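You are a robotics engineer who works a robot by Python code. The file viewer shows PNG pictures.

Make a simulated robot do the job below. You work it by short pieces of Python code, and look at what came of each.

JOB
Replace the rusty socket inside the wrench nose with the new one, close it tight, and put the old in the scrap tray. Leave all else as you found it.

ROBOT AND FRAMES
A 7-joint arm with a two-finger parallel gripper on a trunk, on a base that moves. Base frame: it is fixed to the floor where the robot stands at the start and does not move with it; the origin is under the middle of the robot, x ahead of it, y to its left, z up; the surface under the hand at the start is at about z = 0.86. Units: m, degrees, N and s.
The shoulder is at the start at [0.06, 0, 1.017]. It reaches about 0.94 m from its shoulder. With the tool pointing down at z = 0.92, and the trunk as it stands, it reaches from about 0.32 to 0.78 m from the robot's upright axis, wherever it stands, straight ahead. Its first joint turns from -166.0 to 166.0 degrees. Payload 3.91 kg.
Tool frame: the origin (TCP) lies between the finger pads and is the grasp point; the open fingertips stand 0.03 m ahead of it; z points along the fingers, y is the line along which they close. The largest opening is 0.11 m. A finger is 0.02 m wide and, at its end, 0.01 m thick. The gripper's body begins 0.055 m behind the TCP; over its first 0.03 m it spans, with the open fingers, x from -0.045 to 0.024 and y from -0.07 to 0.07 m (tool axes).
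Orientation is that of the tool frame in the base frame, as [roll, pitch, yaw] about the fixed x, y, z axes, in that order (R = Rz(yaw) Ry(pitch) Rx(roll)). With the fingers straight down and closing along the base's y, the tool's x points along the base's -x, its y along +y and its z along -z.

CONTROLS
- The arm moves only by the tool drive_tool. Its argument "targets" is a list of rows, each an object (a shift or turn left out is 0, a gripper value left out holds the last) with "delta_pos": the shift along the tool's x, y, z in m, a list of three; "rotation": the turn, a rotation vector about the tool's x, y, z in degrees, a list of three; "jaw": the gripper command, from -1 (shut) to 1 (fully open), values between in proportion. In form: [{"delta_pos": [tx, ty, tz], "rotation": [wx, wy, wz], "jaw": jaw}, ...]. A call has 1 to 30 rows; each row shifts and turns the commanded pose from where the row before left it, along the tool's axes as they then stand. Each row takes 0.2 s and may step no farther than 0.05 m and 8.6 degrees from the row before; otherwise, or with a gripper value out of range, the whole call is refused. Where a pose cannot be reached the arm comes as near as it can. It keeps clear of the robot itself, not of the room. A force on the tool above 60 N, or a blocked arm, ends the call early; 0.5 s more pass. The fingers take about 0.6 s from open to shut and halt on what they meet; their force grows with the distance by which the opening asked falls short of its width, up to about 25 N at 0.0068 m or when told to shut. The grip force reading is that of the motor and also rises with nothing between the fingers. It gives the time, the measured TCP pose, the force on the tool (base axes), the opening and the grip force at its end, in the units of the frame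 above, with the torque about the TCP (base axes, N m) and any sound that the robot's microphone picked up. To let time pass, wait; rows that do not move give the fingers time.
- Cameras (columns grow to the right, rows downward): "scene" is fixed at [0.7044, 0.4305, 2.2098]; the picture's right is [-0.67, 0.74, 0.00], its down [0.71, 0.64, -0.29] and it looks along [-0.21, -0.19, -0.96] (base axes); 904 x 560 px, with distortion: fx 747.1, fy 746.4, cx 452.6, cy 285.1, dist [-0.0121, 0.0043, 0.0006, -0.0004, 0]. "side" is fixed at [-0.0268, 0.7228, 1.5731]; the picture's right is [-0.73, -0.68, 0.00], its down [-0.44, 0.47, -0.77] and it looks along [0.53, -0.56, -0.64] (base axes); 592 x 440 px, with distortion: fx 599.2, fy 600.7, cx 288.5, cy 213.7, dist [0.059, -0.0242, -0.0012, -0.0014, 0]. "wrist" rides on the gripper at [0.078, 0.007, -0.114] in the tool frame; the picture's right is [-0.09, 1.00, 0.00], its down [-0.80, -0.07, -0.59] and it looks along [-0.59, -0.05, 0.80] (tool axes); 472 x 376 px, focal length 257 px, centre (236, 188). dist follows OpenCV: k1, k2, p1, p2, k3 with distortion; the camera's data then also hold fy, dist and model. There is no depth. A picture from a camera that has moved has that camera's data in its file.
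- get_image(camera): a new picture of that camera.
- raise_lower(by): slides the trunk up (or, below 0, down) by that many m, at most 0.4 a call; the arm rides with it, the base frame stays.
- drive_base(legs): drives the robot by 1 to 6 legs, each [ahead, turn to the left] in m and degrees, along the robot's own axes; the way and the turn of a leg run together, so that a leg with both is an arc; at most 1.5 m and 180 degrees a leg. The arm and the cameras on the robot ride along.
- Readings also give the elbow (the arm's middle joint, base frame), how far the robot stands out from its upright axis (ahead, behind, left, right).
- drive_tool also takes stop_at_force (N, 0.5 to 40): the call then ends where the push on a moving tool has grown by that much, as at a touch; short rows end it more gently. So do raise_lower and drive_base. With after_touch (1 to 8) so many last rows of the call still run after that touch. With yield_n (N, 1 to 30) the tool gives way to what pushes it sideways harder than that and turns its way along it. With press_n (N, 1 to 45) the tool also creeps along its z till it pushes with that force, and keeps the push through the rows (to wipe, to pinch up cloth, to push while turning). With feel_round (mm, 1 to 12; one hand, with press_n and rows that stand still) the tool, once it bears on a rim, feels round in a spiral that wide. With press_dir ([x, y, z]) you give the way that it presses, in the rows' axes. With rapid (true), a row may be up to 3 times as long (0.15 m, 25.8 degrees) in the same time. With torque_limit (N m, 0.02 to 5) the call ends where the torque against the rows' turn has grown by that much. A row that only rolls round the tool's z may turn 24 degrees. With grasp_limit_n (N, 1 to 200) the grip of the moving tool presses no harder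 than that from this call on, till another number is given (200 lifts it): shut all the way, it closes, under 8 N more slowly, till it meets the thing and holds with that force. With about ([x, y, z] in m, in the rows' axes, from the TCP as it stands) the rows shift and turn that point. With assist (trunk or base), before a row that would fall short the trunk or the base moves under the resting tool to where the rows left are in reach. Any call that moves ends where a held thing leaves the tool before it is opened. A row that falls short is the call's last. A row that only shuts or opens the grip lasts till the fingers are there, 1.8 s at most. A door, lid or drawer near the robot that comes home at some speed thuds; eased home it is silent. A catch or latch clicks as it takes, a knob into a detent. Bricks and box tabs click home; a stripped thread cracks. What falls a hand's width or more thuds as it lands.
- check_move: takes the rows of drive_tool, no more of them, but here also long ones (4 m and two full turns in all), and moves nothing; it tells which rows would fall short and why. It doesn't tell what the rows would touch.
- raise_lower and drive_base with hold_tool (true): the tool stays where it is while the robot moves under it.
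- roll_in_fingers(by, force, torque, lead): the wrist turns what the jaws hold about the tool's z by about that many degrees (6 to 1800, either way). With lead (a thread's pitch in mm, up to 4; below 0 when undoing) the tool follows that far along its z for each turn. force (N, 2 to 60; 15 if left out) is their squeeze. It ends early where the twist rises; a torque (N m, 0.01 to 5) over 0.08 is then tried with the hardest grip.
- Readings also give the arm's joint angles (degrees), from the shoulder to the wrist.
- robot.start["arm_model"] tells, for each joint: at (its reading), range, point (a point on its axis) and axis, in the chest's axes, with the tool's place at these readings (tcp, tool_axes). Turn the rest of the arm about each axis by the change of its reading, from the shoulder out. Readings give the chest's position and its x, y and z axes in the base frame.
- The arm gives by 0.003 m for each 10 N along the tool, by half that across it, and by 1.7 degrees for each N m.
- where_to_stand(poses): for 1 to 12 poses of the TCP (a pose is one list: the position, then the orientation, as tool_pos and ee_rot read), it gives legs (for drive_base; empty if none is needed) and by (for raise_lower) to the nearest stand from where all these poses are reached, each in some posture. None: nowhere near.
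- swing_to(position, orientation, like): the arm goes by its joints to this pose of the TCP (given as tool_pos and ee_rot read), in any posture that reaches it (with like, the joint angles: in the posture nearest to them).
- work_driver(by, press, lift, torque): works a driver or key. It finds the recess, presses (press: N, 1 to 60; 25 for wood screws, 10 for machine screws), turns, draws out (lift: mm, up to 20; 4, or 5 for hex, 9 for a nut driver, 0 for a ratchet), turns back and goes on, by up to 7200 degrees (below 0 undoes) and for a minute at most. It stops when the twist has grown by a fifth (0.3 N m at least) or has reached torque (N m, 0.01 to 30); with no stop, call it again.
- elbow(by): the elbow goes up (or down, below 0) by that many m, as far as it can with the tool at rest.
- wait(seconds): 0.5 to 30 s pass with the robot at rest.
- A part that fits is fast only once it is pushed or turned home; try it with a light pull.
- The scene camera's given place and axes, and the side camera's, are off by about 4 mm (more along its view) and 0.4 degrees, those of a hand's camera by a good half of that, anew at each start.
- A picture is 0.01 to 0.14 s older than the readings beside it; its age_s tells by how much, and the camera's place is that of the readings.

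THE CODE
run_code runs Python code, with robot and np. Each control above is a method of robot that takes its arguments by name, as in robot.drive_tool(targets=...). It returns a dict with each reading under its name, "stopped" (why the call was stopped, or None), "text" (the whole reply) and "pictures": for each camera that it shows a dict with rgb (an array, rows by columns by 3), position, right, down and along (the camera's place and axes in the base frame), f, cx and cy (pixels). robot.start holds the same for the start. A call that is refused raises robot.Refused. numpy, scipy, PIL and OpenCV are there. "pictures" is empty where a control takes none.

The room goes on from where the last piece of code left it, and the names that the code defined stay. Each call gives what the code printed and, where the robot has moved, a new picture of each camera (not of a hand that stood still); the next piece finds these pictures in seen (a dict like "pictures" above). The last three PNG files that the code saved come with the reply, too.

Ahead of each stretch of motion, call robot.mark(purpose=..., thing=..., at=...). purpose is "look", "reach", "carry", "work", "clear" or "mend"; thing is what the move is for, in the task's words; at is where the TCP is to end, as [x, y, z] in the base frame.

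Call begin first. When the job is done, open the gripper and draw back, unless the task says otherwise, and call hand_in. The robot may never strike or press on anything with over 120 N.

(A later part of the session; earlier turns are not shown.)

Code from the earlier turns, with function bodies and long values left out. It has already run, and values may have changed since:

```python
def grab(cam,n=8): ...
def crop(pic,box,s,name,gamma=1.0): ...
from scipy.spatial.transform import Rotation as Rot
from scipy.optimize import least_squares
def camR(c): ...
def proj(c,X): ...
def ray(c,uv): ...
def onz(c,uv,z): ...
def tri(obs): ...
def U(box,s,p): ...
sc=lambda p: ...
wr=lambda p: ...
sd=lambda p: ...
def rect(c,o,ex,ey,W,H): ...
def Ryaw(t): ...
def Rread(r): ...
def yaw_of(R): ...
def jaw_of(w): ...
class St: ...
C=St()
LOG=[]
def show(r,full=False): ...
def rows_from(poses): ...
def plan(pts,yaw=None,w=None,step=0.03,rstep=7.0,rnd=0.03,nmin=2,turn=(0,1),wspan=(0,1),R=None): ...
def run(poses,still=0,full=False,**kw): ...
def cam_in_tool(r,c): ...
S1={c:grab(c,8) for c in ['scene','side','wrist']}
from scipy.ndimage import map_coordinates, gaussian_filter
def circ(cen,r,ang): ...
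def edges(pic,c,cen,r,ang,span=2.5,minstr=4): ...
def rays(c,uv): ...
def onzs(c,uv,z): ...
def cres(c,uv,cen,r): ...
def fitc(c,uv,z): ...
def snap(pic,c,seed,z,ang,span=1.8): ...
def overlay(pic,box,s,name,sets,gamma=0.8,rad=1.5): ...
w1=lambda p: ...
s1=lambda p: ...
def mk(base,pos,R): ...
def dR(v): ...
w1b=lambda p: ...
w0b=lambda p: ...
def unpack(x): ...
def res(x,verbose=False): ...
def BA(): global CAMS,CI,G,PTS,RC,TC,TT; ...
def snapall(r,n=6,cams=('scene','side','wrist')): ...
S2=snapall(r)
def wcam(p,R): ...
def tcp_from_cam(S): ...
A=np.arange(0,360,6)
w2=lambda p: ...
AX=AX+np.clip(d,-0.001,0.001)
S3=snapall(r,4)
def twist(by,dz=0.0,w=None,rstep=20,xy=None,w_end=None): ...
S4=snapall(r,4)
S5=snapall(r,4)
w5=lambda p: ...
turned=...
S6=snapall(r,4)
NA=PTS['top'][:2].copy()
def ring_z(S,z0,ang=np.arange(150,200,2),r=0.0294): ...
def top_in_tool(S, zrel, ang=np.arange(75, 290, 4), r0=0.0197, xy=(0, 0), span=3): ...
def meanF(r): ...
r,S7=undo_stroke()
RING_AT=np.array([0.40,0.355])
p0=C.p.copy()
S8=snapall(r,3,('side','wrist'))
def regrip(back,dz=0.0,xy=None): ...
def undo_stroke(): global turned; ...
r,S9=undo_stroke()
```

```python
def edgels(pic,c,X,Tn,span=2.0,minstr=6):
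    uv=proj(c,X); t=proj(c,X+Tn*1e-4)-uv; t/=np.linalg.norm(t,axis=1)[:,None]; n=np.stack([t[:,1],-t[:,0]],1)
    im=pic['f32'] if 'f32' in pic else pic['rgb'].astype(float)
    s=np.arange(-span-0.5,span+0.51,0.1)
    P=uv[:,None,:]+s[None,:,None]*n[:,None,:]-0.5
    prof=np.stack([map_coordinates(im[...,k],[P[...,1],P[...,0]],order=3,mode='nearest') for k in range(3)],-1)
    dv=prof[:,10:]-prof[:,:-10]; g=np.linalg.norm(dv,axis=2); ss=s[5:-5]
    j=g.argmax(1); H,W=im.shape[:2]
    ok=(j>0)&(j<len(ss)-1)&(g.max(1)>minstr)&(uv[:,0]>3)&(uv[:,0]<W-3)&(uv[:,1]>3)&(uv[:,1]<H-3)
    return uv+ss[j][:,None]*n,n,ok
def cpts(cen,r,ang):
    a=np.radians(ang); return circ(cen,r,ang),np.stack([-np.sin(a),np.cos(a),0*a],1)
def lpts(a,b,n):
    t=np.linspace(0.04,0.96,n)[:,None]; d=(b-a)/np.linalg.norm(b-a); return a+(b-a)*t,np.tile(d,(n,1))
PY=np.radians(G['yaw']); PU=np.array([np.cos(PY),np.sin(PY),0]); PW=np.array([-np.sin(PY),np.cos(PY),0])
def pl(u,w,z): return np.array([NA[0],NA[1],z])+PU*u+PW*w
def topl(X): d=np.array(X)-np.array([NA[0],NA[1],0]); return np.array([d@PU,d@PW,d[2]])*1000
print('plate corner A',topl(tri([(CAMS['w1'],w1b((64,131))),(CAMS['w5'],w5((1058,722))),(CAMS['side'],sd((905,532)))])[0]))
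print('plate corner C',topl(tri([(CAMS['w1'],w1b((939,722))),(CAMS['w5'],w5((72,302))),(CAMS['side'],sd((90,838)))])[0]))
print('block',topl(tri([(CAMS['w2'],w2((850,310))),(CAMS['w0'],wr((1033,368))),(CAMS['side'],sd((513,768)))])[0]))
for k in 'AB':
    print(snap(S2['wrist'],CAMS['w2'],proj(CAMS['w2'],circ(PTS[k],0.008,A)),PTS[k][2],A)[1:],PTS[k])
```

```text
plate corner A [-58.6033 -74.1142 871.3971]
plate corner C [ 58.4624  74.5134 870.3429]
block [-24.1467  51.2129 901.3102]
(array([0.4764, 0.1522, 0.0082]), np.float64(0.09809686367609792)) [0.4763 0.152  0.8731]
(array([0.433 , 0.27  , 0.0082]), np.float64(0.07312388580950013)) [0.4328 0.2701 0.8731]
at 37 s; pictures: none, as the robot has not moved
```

```python
def visible(X,p,R,w,cyl,held=()):
    cp=p+R@TC; t=np.linspace(0.012,0.85,120)[None,:,None]
    Q=X[:,None,:]+(cp-X)[:,None,:]*t
    rr=np.linalg.norm(Q[...,:2]-NA,axis=2); z=Q[...,2]; occ=np.zeros(rr.shape,bool)
    for r_,zt in cyl: occ|=(rr<r_)&(z<zt)&(X[:,2:3]<zt-0.002)
    d=Q-np.array([NA[0],NA[1],0]); occ|=(abs(d@PU)<0.027)&(abs(abs(d@PW)-0.047)<0.012)&(z<0.904)&(X[:,2:3]<0.89)
    T=(Q-p)@R
    occ|=(abs(T[...,0])<0.014)&(abs(T[...,1])>w/2-0.001)&(abs(T[...,1])<w/2+np.where(T[...,2]>0.01,0.013,0.022))&(T[...,2]<0.032)
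    occ|=(T[...,0]<0.026)&(abs(T[...,1])<0.075)&(T[...,2]<-0.052)
    for r_,z0,z1 in held: occ|=(np.linalg.norm(T[...,:2],axis=2)<r_)&(T[...,2]>z0)&(T[...,2]<z1)
    return ~occ.any(1)
GEO=dict(pu=0.0585,pw=0.0743,pz=0.8715,rw=0.0082)
CYL_ALL=[(0.042,0.918),(0.032,0.978),(0.021,1.0092)]
def model(top=True,extra=()):
    L=[cpts(PTS[k],GEO['rw'],np.arange(0,360,10)) for k in 'ABCD']
    cs=[pl(a*GEO['pu'],b*GEO['pw'],GEO['pz']) for a,b in[(-1,-1),(-1,1),(1,1),(1,-1)]]
    if top: L.append(cpts(*CI['top'],np.arange(0,360,4)))
    L+=list(extra)
    return np.concatenate([l[0] for l in L]),np.concatenate([l[1] for l in L])
def locate(S,top=True,cyl=CYL_ALL,held=(),extra=(),p0=None,name=None,sig=0.08):
    r=S['r']; p=np.array(r['tool_pos']) if p0 is None else np.array(p0); Rr=Rread(r); R=Rr.copy(); pr=p.copy()
    X,Tn=model(top,extra); v=visible(X,p,R,r['gripper_width'],cyl,held); X,Tn=X[v],Tn[v]
    x=np.zeros(6)
    for span in(3,2,1.3,1.0):
        e,n,ok=edgels(S['wrist'],wcam(p,R),X,Tn,span)
        def f(x):
            c=wcam(pr+x[:3]/1000,dR(x[3:])@Rr)
            return np.r_[((proj(c,X[ok])-e[ok])*n[ok]).sum(1)/0.5,x[:3]/3,x[3:]/sig]
        s=least_squares(f,x,loss='soft_l1'); x=s.x; p=pr+x[:3]/1000; R=dR(x[3:])@Rr
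    print('  located',p,'vs read',np.round(x,2),'vs cmd',np.round((p-S['cmd'][0])*1000,2),'vs axis',np.round((p[:2]-NA)*1000,2),'n',ok.sum(),'rms %.2f'%(np.std(s.fun[:-6])*0.5))
    if name: overlay(S['wrist'],(116,0,366,250),5,name,[e[ok],proj(wcam(p,R),X)])
    return p,R
for S in(S1,S2,S3,S4,S5,S6,S7,S8,S9): p,R=locate(S,name='a.png')
```

```text
located [0.4986 0.2279 1.0513] vs read [ 0.46 -0.15  0.57 -0.01  0.02 -0.01] vs cmd [-0.44 -0.05 -0.73] vs axis [-0.96  0.37] n 230 rms 0.21
  located [0.4995 0.2272 0.9838] vs read [ 0.15  0.65  0.29 -0.01 -0.01 -0.03] vs cmd [-0.15 -0.35 -0.21] vs axis [-0.07 -0.33] n 110 rms 0.33
  located [0.4997 0.2276 0.9837] vs read [ 0.31  0.74  0.36 -0.05 -0.02  0.01] vs cmd [ 0.35 -0.17 -0.34] vs axis [0.19 0.06] n 107 rms 0.33
  located [0.4995 0.2276 0.9838] vs read [ 0.21  0.64  0.34 -0.02  0.03 -0.15] vs cmd [ 0.14 -0.17 -0.26] vs axis [-0.02  0.06] n 124 rms 0.29
  located [0.4992 0.2276 0.9847] vs read [ 0.07 -0.13 -1.33 -0.13 -0.13 -0.03] vs cmd [-0.2  -0.24 -0.73] vs axis [-0.35 -0.01] n 123 rms 0.20
  located [0.4999 0.2278 0.9861] vs read [ 1.08 -1.13 -0.28 -0.14 -0.18 -0.02] vs cmd [ 0.51 -0.04 -2.58] vs axis [0.35 0.19] n 125 rms 0.22
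  located [0.4999 0.2277 0.988 ] vs read [ 0.22  1.19 -0.42  0.01 -0.16  0.05] vs cmd [ 0.56 -0.12 -1.5 ] vs axis [0.4  0.11] n 127 rms 0.18
  located [0.4999 0.2277 0.9879] vs read [ 0.2   1.17 -0.49 -0.06 -0.22  0.06] vs cmd [-0.47 -0.34 -4.57] vs axis [0.37 0.09] n 127 rms 0.19
  located [0.4994 0.2276 0.9882] vs read [ 0.77  0.83  0.65  0.01 -0.05 -0.06] vs cmd [ 0.   -0.18 -3.99] vs axis [-0.16  0.05] n 130 rms 0.19
at 37 s; pictures: a.png
```

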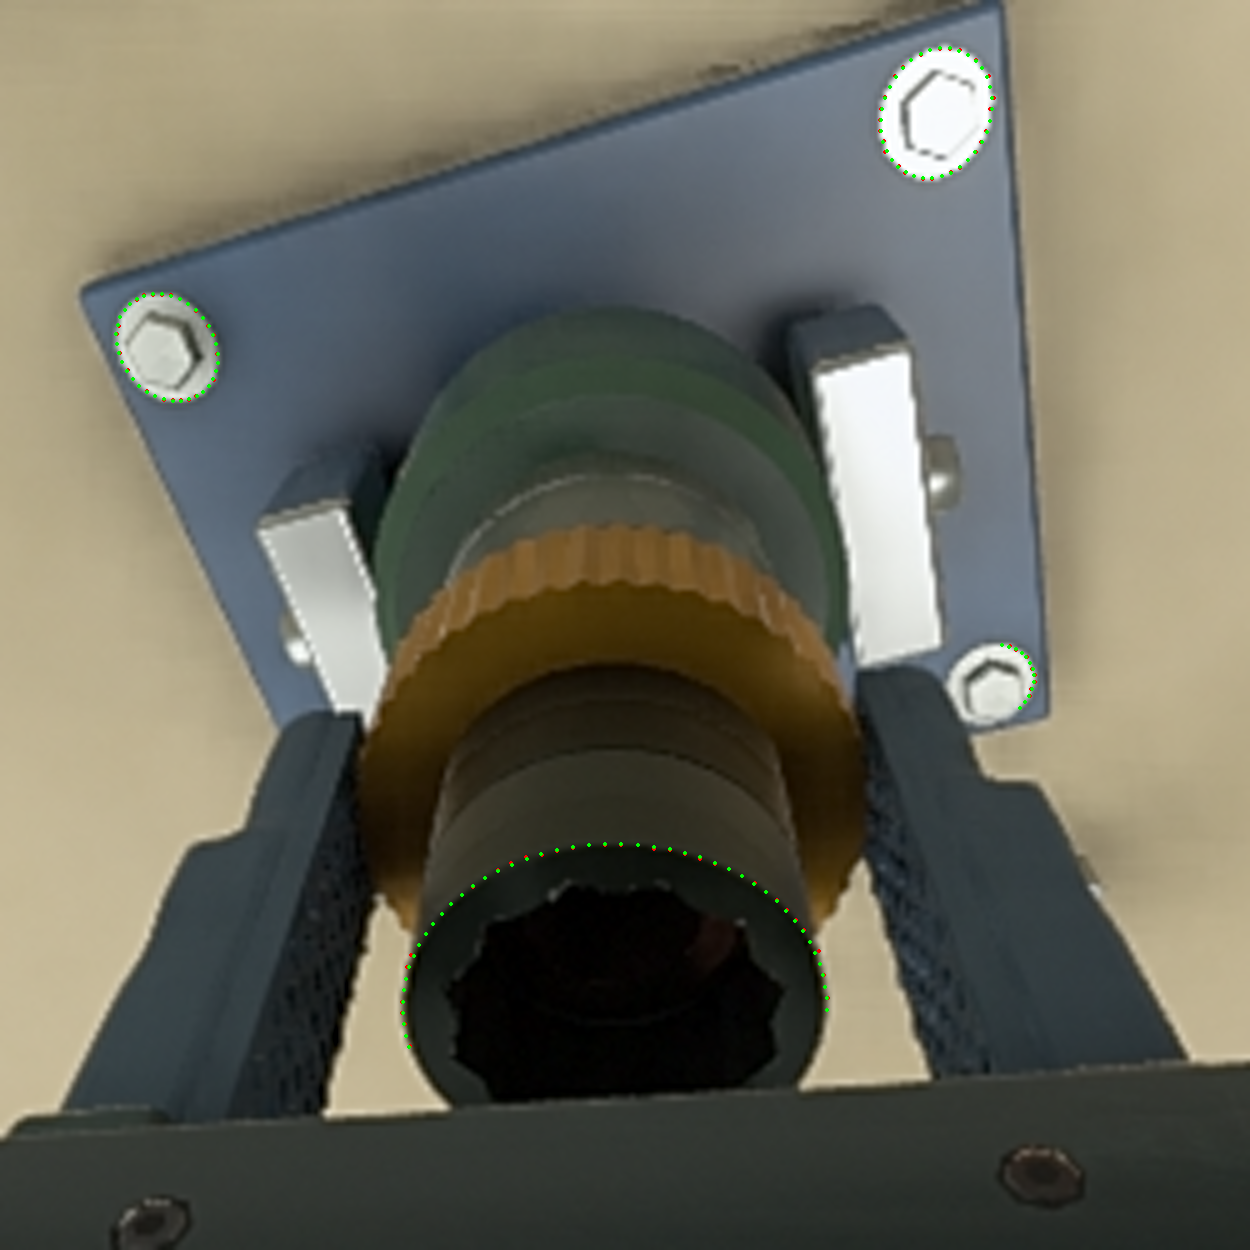

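```python
C.p[2]-=0.0014
def undo_stroke():
    global turned
    zt=0.984+0.002*turned/360
    r=regrip(-300,zt-C.p[2],AX+np.array([0.0001,-0.0002]))
    assert not r['stopped']
    S=snapall(r,2,('wrist',)); locate(S)
    r=run(twist(300,0.002*300/360+0.0020,xy=AX),still=3,torque_limit=1.0); turned+=300
    S=snapall(r,3,('side','wrist')); locate(S)
    dz=0.002*turned/360
    print('turned',turned,'expected %.2f'%(968.58+dz*1000),'top %.2f inner %.2f'%(ring_z(S,0.9686+dz+0.001),ring_z(S,0.9683+dz+0.001,r=0.0202)),top_in_tool(S,-0.0153,np.arange(100,262,3),0.0294)[0])
    return r,S
r,S10=undo_stroke()
crop(S10['side'],(220,170,310,270),9,'b.png',0.8)
```

```text
t 42.8 pos [0.4987, 0.2263, 0.9911] rot [179.8, -0.3, 70.0] yaw -110.0 F [-0.1, 0.2, -0.2] T [0.0, 0.0, 0.01] w 0.0578 g 25.0 j [-45.8, 23.7, -23.6, 100.8, 11.2, 57.4, 127.9] stop None
   mean force: [0.14, -0.54, -0.13]
   cmd [0.4995 0.2276 0.9899] yaw -110.0 read-cmd mm [-0.7648 -1.3114  1.1556]
  located [0.4992 0.2272 0.9906] vs read [ 0.52  0.85 -0.49  0.16 -0.07 -0.02] vs cmd [-0.24 -0.46  0.67] vs axis [-0.3  -0.43] n 136 rms 0.22
t 46.6 pos [0.4989, 0.2271, 0.9928] rot [-179.7, -0.1, 9.9] yaw -170.1 F [0.1, -0.1, -1.4] T [0.0, -0.02, 0.03] w 0.0578 g 24.7 j [0.4, 25.9, 36.1, 100.4, -17.2, 59.2, -148.2] stop None
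   mean force: [0.07, 0.09, -0.05]
   cmd [0.4994 0.2278 0.9936] yaw -170.0 read-cmd mm [-0.4648 -0.7114 -0.8111]
  located [0.4992 0.2271 0.9928] vs read [ 0.26 -0.02  0.03 -0.22 -0.2   0.1 ] vs cmd [-0.2  -0.74 -0.78] vs axis [-0.36 -0.51] n 138 rms 0.21
turned 1370 expected 976.19 top 977.84 inner 977.19 [-0.1897  0.0279 29.8422]
at 47 s; pictures: scene, wrist, side, b.png
```

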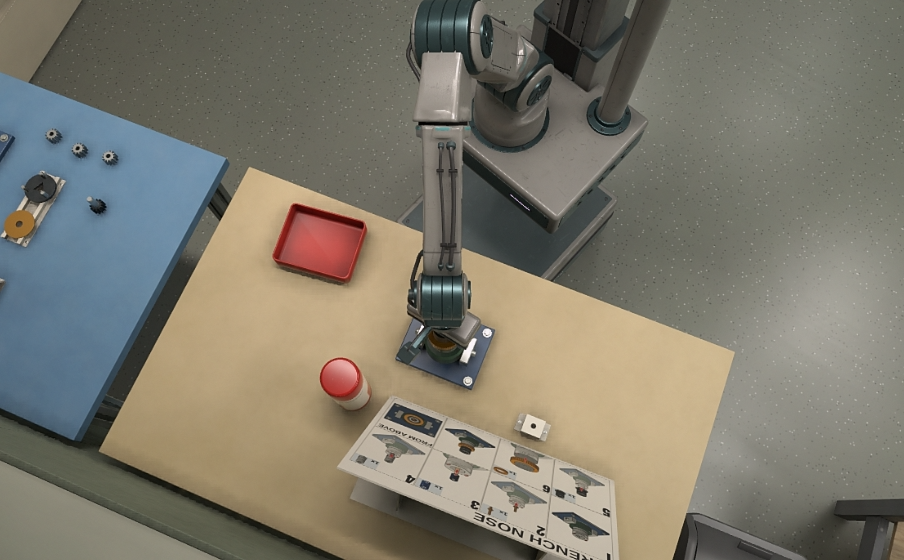

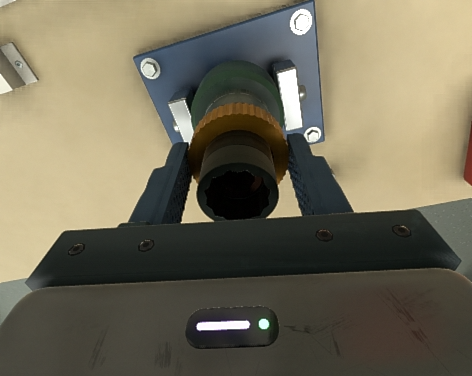

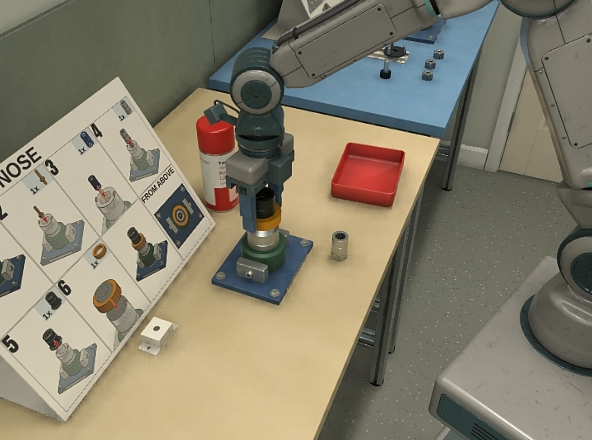

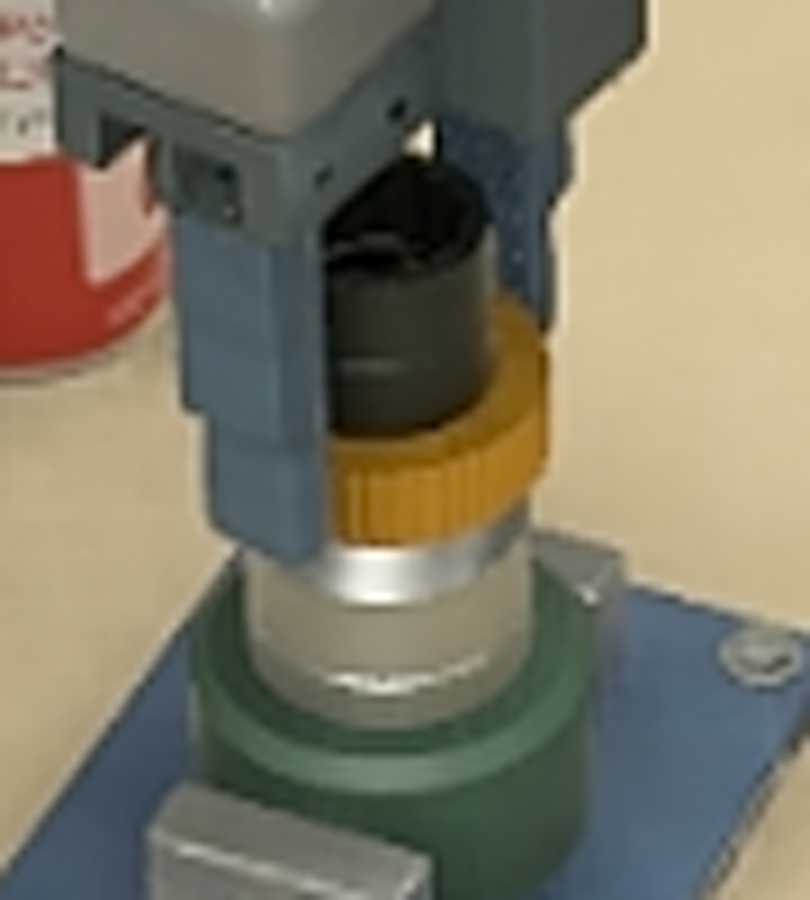

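```python
robot.mark(purpose='carry',thing='ring nut (lift off and lay aside)',at=[RING_AT[0],RING_AT[1],0.893])
C.p=np.array([0.4992,0.2272,0.9930])   # re-base the tracked command on the located pose
p0=C.p.copy()
ps=[(np.array([NA[0],NA[1],z]),C.R,None) for z in (0.996,1.004,1.016,1.03,1.045,1.056)]
r=run(ps,stop_at_force=8,full=True)
S11=snapall(r,4); locate(S11,top=False,cyl=[(0.042,0.918),(0.027,0.968),(0.021,1.0092)],held=[(0.032,0.014,0.035)],name='a.png')
crop(S11['side'],(220,140,310,270),9,'b.png',0.8)
```

```text
time: 49.6
tool_pos: [0.5002, 0.2274, 1.056]
ee_rot: [-179.7, -0.1, 9.9]
contact_force: [-0.5, 1.1, -0.1]
torque: [0.01, 0.02, 0.0]
gripper_width: 0.0578
grasp_force: 25.7
joint angles: [1.6, 22.4, 37.8, 94.5, -14.4, 68.1, -150.5]
elbow: [0.2334, 0.0188, 1.3605]
joints allow a turn about the tool's z of: [340.0, -60.0]
trunk travel left (down, up): [-0.462, 0.148]
robot x, y, heading: [-0.0017, -0.0006, -0.2]
stands out: [0.601, 0.25, 0.287, 0.258]
chest position: [-0.0001, 0.0, 1.017]
chest axes: [[1.0, 0.0, -0.0001], [0.0, 1.0, -0.0002], [0.0001, 0.0002, 1.0]]
   cmd [0.4995 0.2276 1.056 ] yaw -170.0 read-cmd mm [ 0.6765 -0.1822  0.    ]
  located [0.5006 0.2271 1.0555] vs read [ 0.44 -0.25 -0.49  0.02 -0.01  0.01] vs cmd [ 1.12 -0.44 -0.49] vs axis [ 1.12 -0.44] n 108 rms 0.15
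at 50 s; pictures: scene, wrist, side, a.png, b.png
```

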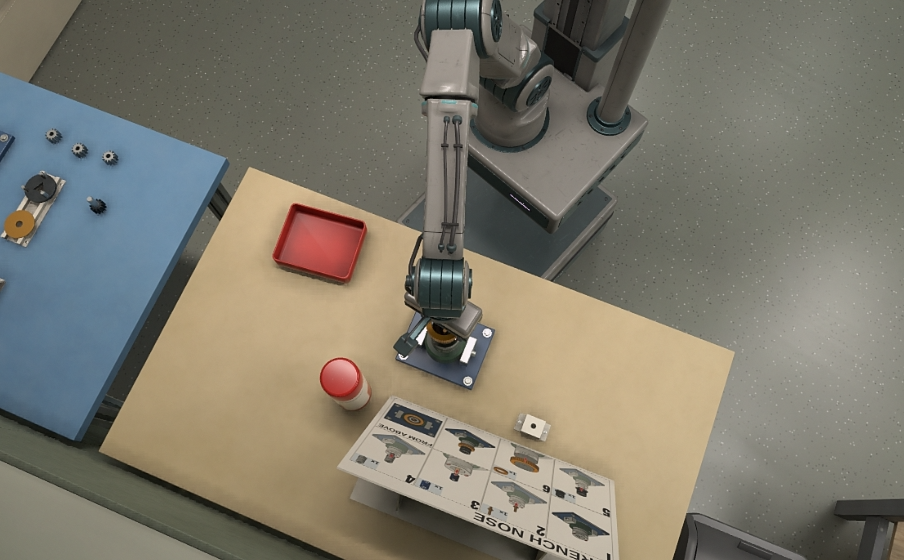

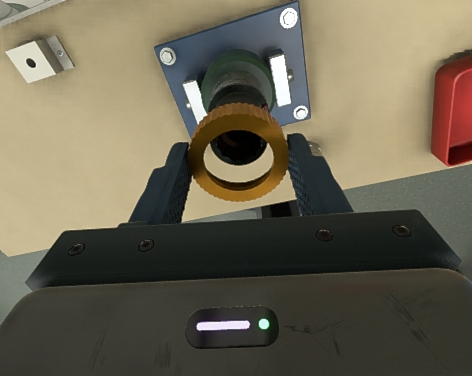

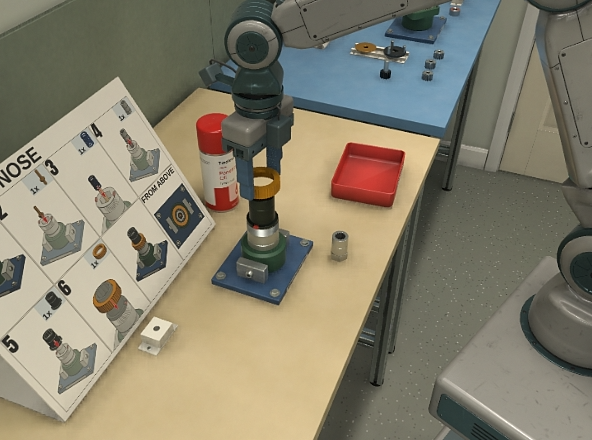

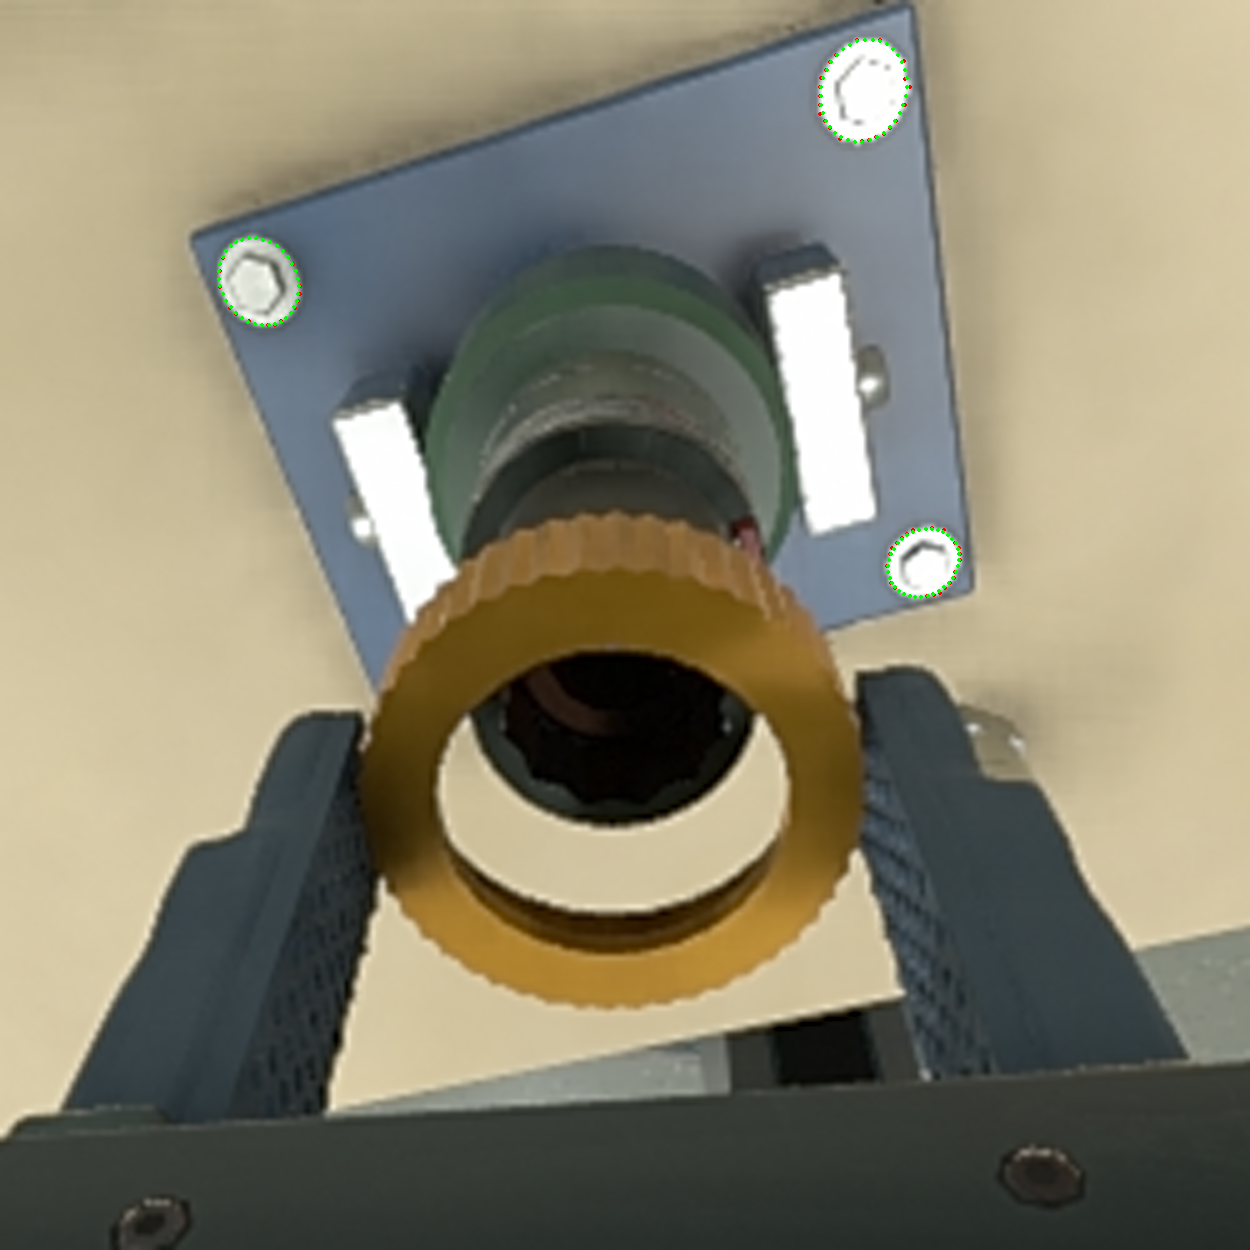

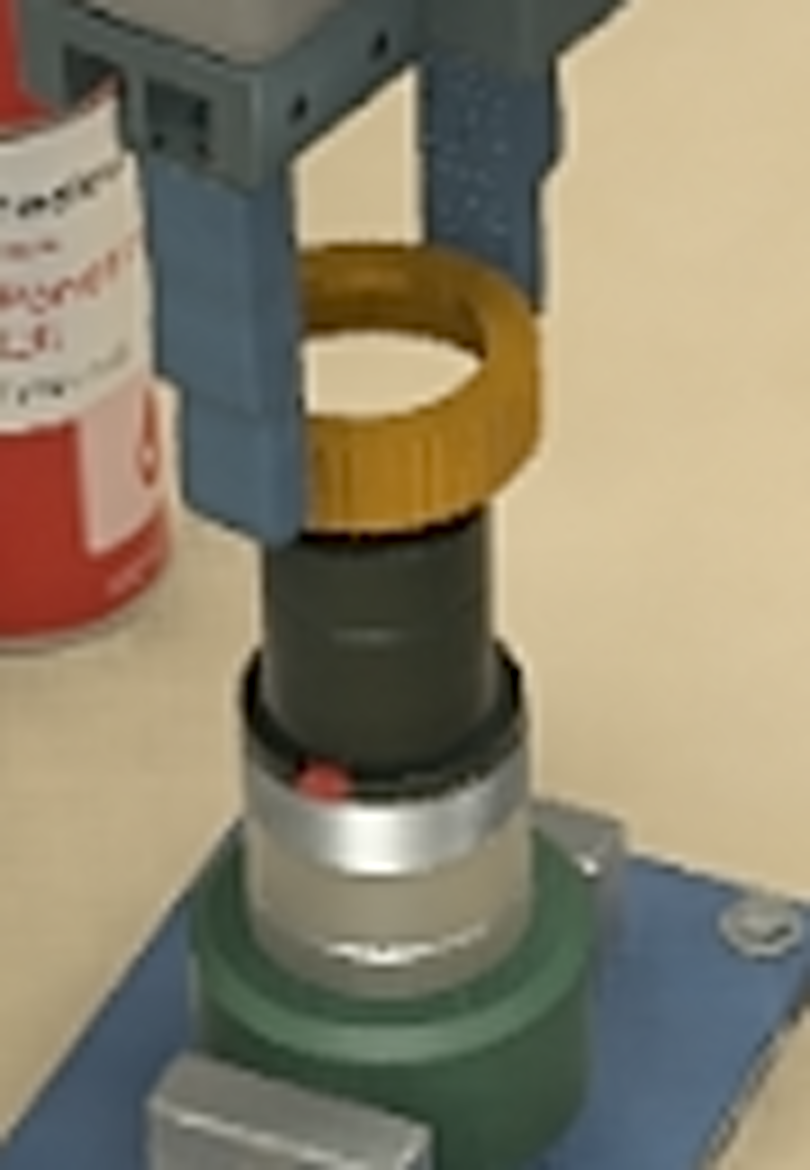

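```python
RING_AT=pl(-0.09,0.14,0)[:2]; SLV_AT=pl(0.01,0.145,0)[:2]
robot.mark(purpose='carry',thing='ring nut (lift off and lay aside)',at=[RING_AT[0],RING_AT[1],0.894])
ps=plan([[NA[0]-0.003,NA[1]+0.003,1.066],[RING_AT[0],RING_AT[1],1.066],[RING_AT[0],RING_AT[1],0.903]],yaw=20,rstep=19,rnd=[0.008,0.08],turn=(0,0.85),step=0.032)
print(len(ps),[round(yaw_of(p[1])) for p in ps]); print(robot.check_move(targets=rows_from(ps))['text'])
r=run(ps)
S12=snapall(r,3)
def down(dz,F,step=0.003,**kw):
    n=int(np.ceil(abs(dz)/step)); p0=C.p.copy()
    r=run([(p0+np.array([0,0,-dz*(i+1)/n]),C.R,None) for i in range(n)],stop_at_force=F,**kw)
    if r['stopped']: C.p=np.array([p0[0],p0[1],r['tool_pos'][2]])
    return r
if not r['stopped']: r=down(0.014,3,0.002)
S13=snapall(r,3)
crop(S13['side'],(200,260,330,370),8,'b.png',0.8)
```

```text
15 [-172, -179, 169, 152, 134, 117, 99, 81, 63, 46, 28, 20, 20, 20, 20]
every row is in reach
Traceback (most recent call last):
  File "code20", line 6, in <module>
    r=run(ps)
  File "code4", line 50, in run
    r=robot.drive_tool(targets=rows_from(poses),**kw)
Refused: row 3 steps farther than a row can; nothing moved
at 50 s; pictures: scene, wrist, side
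```

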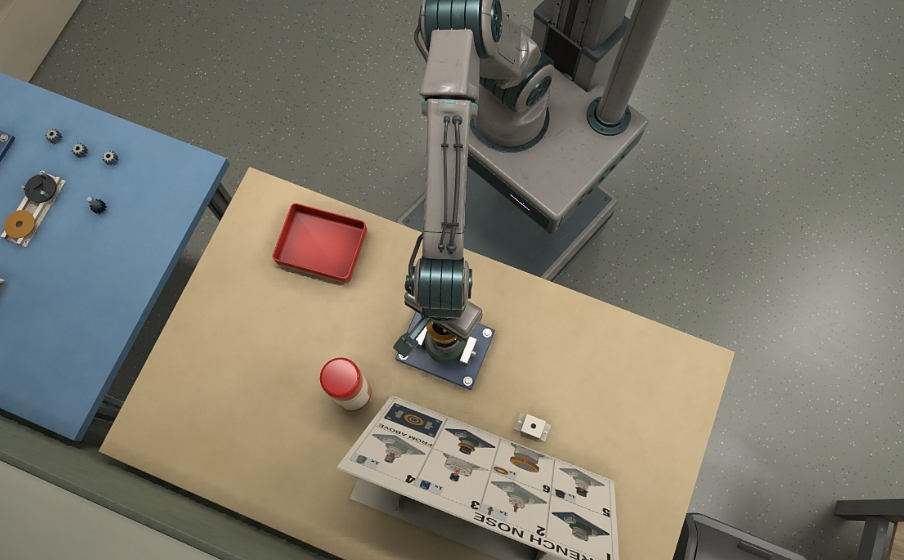

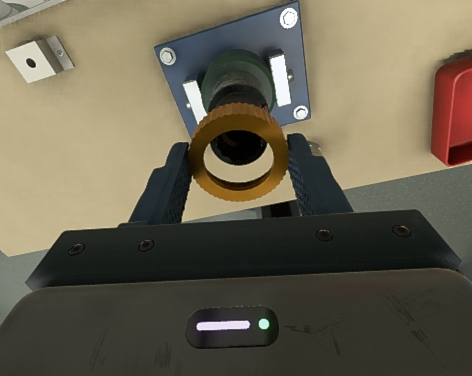

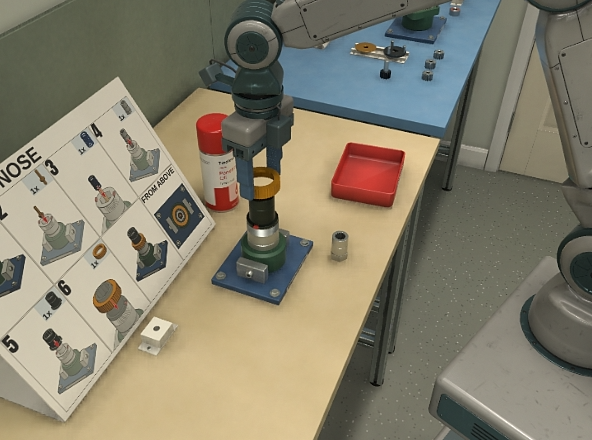

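```python
RING_AT=pl(-0.10,0.14,0)[:2]; SLV_AT=pl(0.0,0.16,0)[:2]
robot.mark(purpose='carry',thing='ring nut (lift off and lay aside)',at=[RING_AT[0],RING_AT[1],0.894])
ps=plan([[NA[0]-0.003,NA[1]+0.003,1.066],[RING_AT[0],RING_AT[1],1.066],[RING_AT[0],RING_AT[1],0.903]],yaw=110,rstep=8.2,rnd=[0.008,0.08],turn=(0,0.9),step=0.032)
print(len(ps),[round(yaw_of(p[1])) for p in ps]); print(robot.check_move(targets=rows_from(ps))['text'])
r=run(ps)
S12=snapall(r,3)
def down(dz,F,step=0.003,**kw):
    n=int(np.ceil(abs(dz)/step)); p0=C.p.copy()
    r=run([(p0+np.array([0,0,-dz*(i+1)/n]),C.R,None) for i in range(n)],stop_at_force=F,**kw)
    if r['stopped']: C.p=np.array([p0[0],p0[1],r['tool_pos'][2]])
    return r
if not r['stopped']: r=down(0.014,3.5,0.002)
S13=snapall(r,3)
crop(S13['side'],(200,260,330,370),8,'b.png',0.8)
```

```text
15 [-171, -174, -179, 173, 165, 157, 150, 142, 134, 126, 118, 111, 110, 110, 110]
every row is in reach
t 53.0 pos [0.3574, 0.3245, 0.9017] rot [-179.8, 0.3, -70.2] yaw 109.8 F [0.7, -0.1, 0.7] T [0.0, -0.05, -0.03] w 0.0578 g 24.8 j [-26.3, 25.2, 25.5, 116.7, -15.9, 41.0, -48.1] stop None
   cmd [0.3573 0.3244 0.903 ] yaw 110.0 read-cmd mm [ 0.1064  0.1157 -1.3   ]
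time: 54.9
tool_pos: [0.3571, 0.3251, 0.8926]
ee_rot: [-179.9, 0.3, -70.2]
contact_force: [0.1, 0.6, 0.2]
torque: [-0.02, 0.01, -0.01]
gripper_width: 0.0578
grasp_force: 25.2
joint angles: [-26.8, 26.3, 25.0, 117.0, -16.7, 39.8, -47.5]
elbow: [0.2329, 0.1057, 1.3429]
joints allow a turn about the tool's z of: [290.0, -160.0]
trunk travel left (down, up): [-0.462, 0.148]
robot x, y, heading: [-0.0017, -0.0006, -0.2]
stands out: [0.418, 0.25, 0.383, 0.258]
chest position: [-0.0002, 0.0, 1.017]
chest axes: [[1.0, 0.0, 0.0], [0.0, 1.0, -0.0002], [0.0, 0.0002, 1.0]]
stopped in row 7: the force on the tool changed by as much as was asked; the commanded pose now lies on the row's line, as far along as the tool got
   cmd [0.3573 0.3244 0.889 ] yaw 110.0 read-cmd mm [-0.1936  0.7157  3.6   ]
at 55 s; pictures: scene, wrist, side, b.png
```

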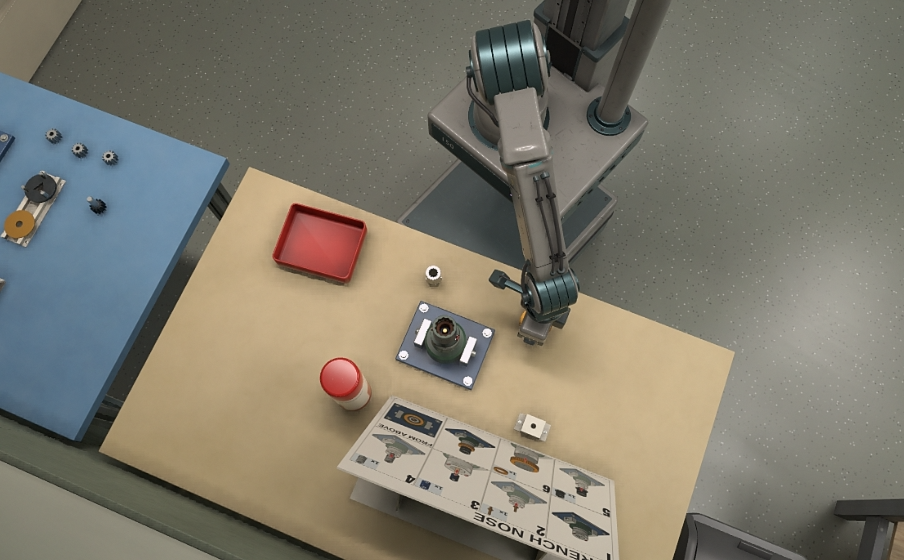

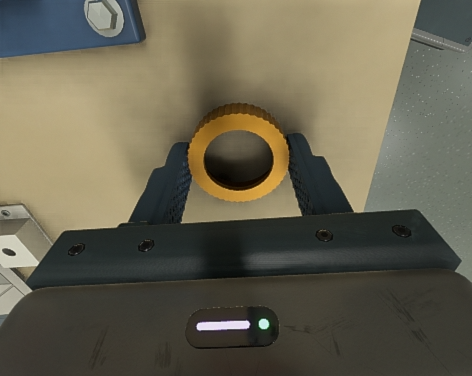

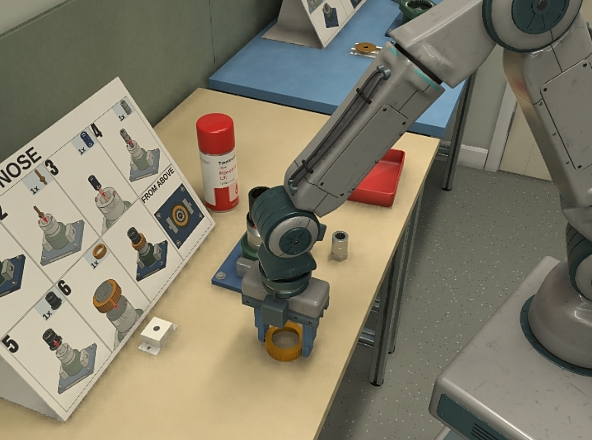

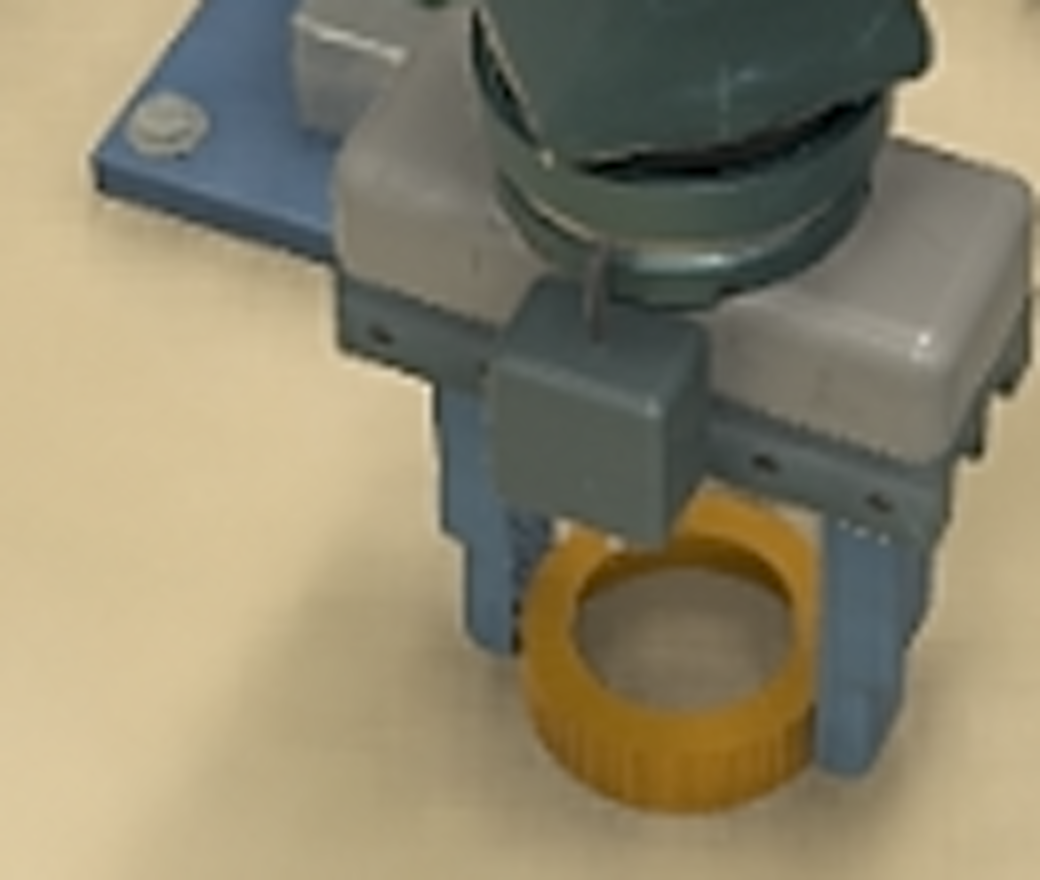

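```python
for l in LOG: print(l['time'],np.round(np.degrees(Rread(l)[:2,2]),2),end='; ')
print()
# the tool leans a little since the stopped pull: re-base the tracked command on the mean lean
zt=np.mean([Rread(l)[:,2] for l in LOG[-5:]],0); zt/=np.linalg.norm(zt)
C.R=Rot.from_rotvec(np.cross([0,0,-1.],zt)).as_matrix()@Ryaw(109.9)
C.p[2]=0.893; RING_Z=0.893
robot.mark(purpose='clear',thing='ring nut',at=[RING_AT[0],RING_AT[1],0.93])
r=run([(C.p.copy(),C.R.copy(),0.072),(C.p+np.array([0,0,0.008]),C.R.copy(),None),(C.p+np.array([0,0,0.03]),C.R.copy(),None)])
S14=snapall(r,3,('wrist',))
robot.mark(purpose='reach',thing='black outer sleeve of the wrench nose',at=[NA[0],NA[1],1.005])
r=run(plan([[RING_AT[0],RING_AT[1],1.075],[NA[0],NA[1],1.075],[NA[0],NA[1],1.05]],yaw=110,w=0.056,rnd=[0.07,0.025],step=0.036))
S15=snapall(r,6)
CYL_NR=[(0.042,0.918),(0.027,0.968),(0.021,1.0092)]
p,R=locate(S15,cyl=CYL_NR,name='a.png')
crop(S15['wrist'],(190,60,290,180),10,'b.png',0.6)
crop(S15['side'],(220,160,310,270),10,'c.png',0.6)
```

```text
2.2 [ 0. -0.]; 3.6 [ 0. -0.]; 5.0 [ 0. -0.]; 5.9 [0.09 0.04]; 6.8 [0.14 0.01]; 9.0 [0.06 0.21]; 13.8 [ 0. -0.]; 17.7 [0.18 0.13]; 23.4 [-0.26 -0.12]; 27.3 [0.08 0.12]; 28.5 [0.06 0.21]; 33.2 [-0.13 -0.06]; 37.1 [0.1  0.02]; 42.8 [0.29 0.21]; 46.6 [0.05 0.31]; 49.6 [0.05 0.31]; 53.0 [0.09 0.35]; 54.9 [-0.01  0.32]; 
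t 56.0 pos [0.3575, 0.3236, 0.922] rot [-179.8, 0.3, -70.0] yaw 110.0 F [0.7, 0.4, -0.2] T [0.0, 0.02, 0.02] w 0.072 g 0.1 j [-25.2, 23.2, 26.6, 115.8, -14.5, 43.8, -49.4] stop None
   cmd [0.3573 0.3244 0.923 ] yaw 109.9 read-cmd mm [ 0.2064 -0.7843 -1.    ]
t 59.0 pos [0.5014, 0.229, 1.0495] rot [-180.0, 0.0, -69.8] yaw 110.2 F [0.0, -0.3, -0.5] T [-0.02, 0.02, -0.01] w 0.0554 g 0.0 j [-9.0, 20.4, 23.7, 95.0, -8.8, 66.3, -75.3] stop None
   cmd [0.4995 0.2276 1.05  ] yaw 110.0 read-cmd mm [ 1.8765  1.4178 -0.5   ]
  located [0.4997 0.2285 1.0502] vs read [-1.7  -0.46  0.7  -0.17 -0.29  0.04] vs cmd [0.18 0.96 0.2 ] vs axis [0.18 0.96] n 196 rms 0.24
at 59 s; pictures: scene, wrist, side, a.png, b.png, c.png
```

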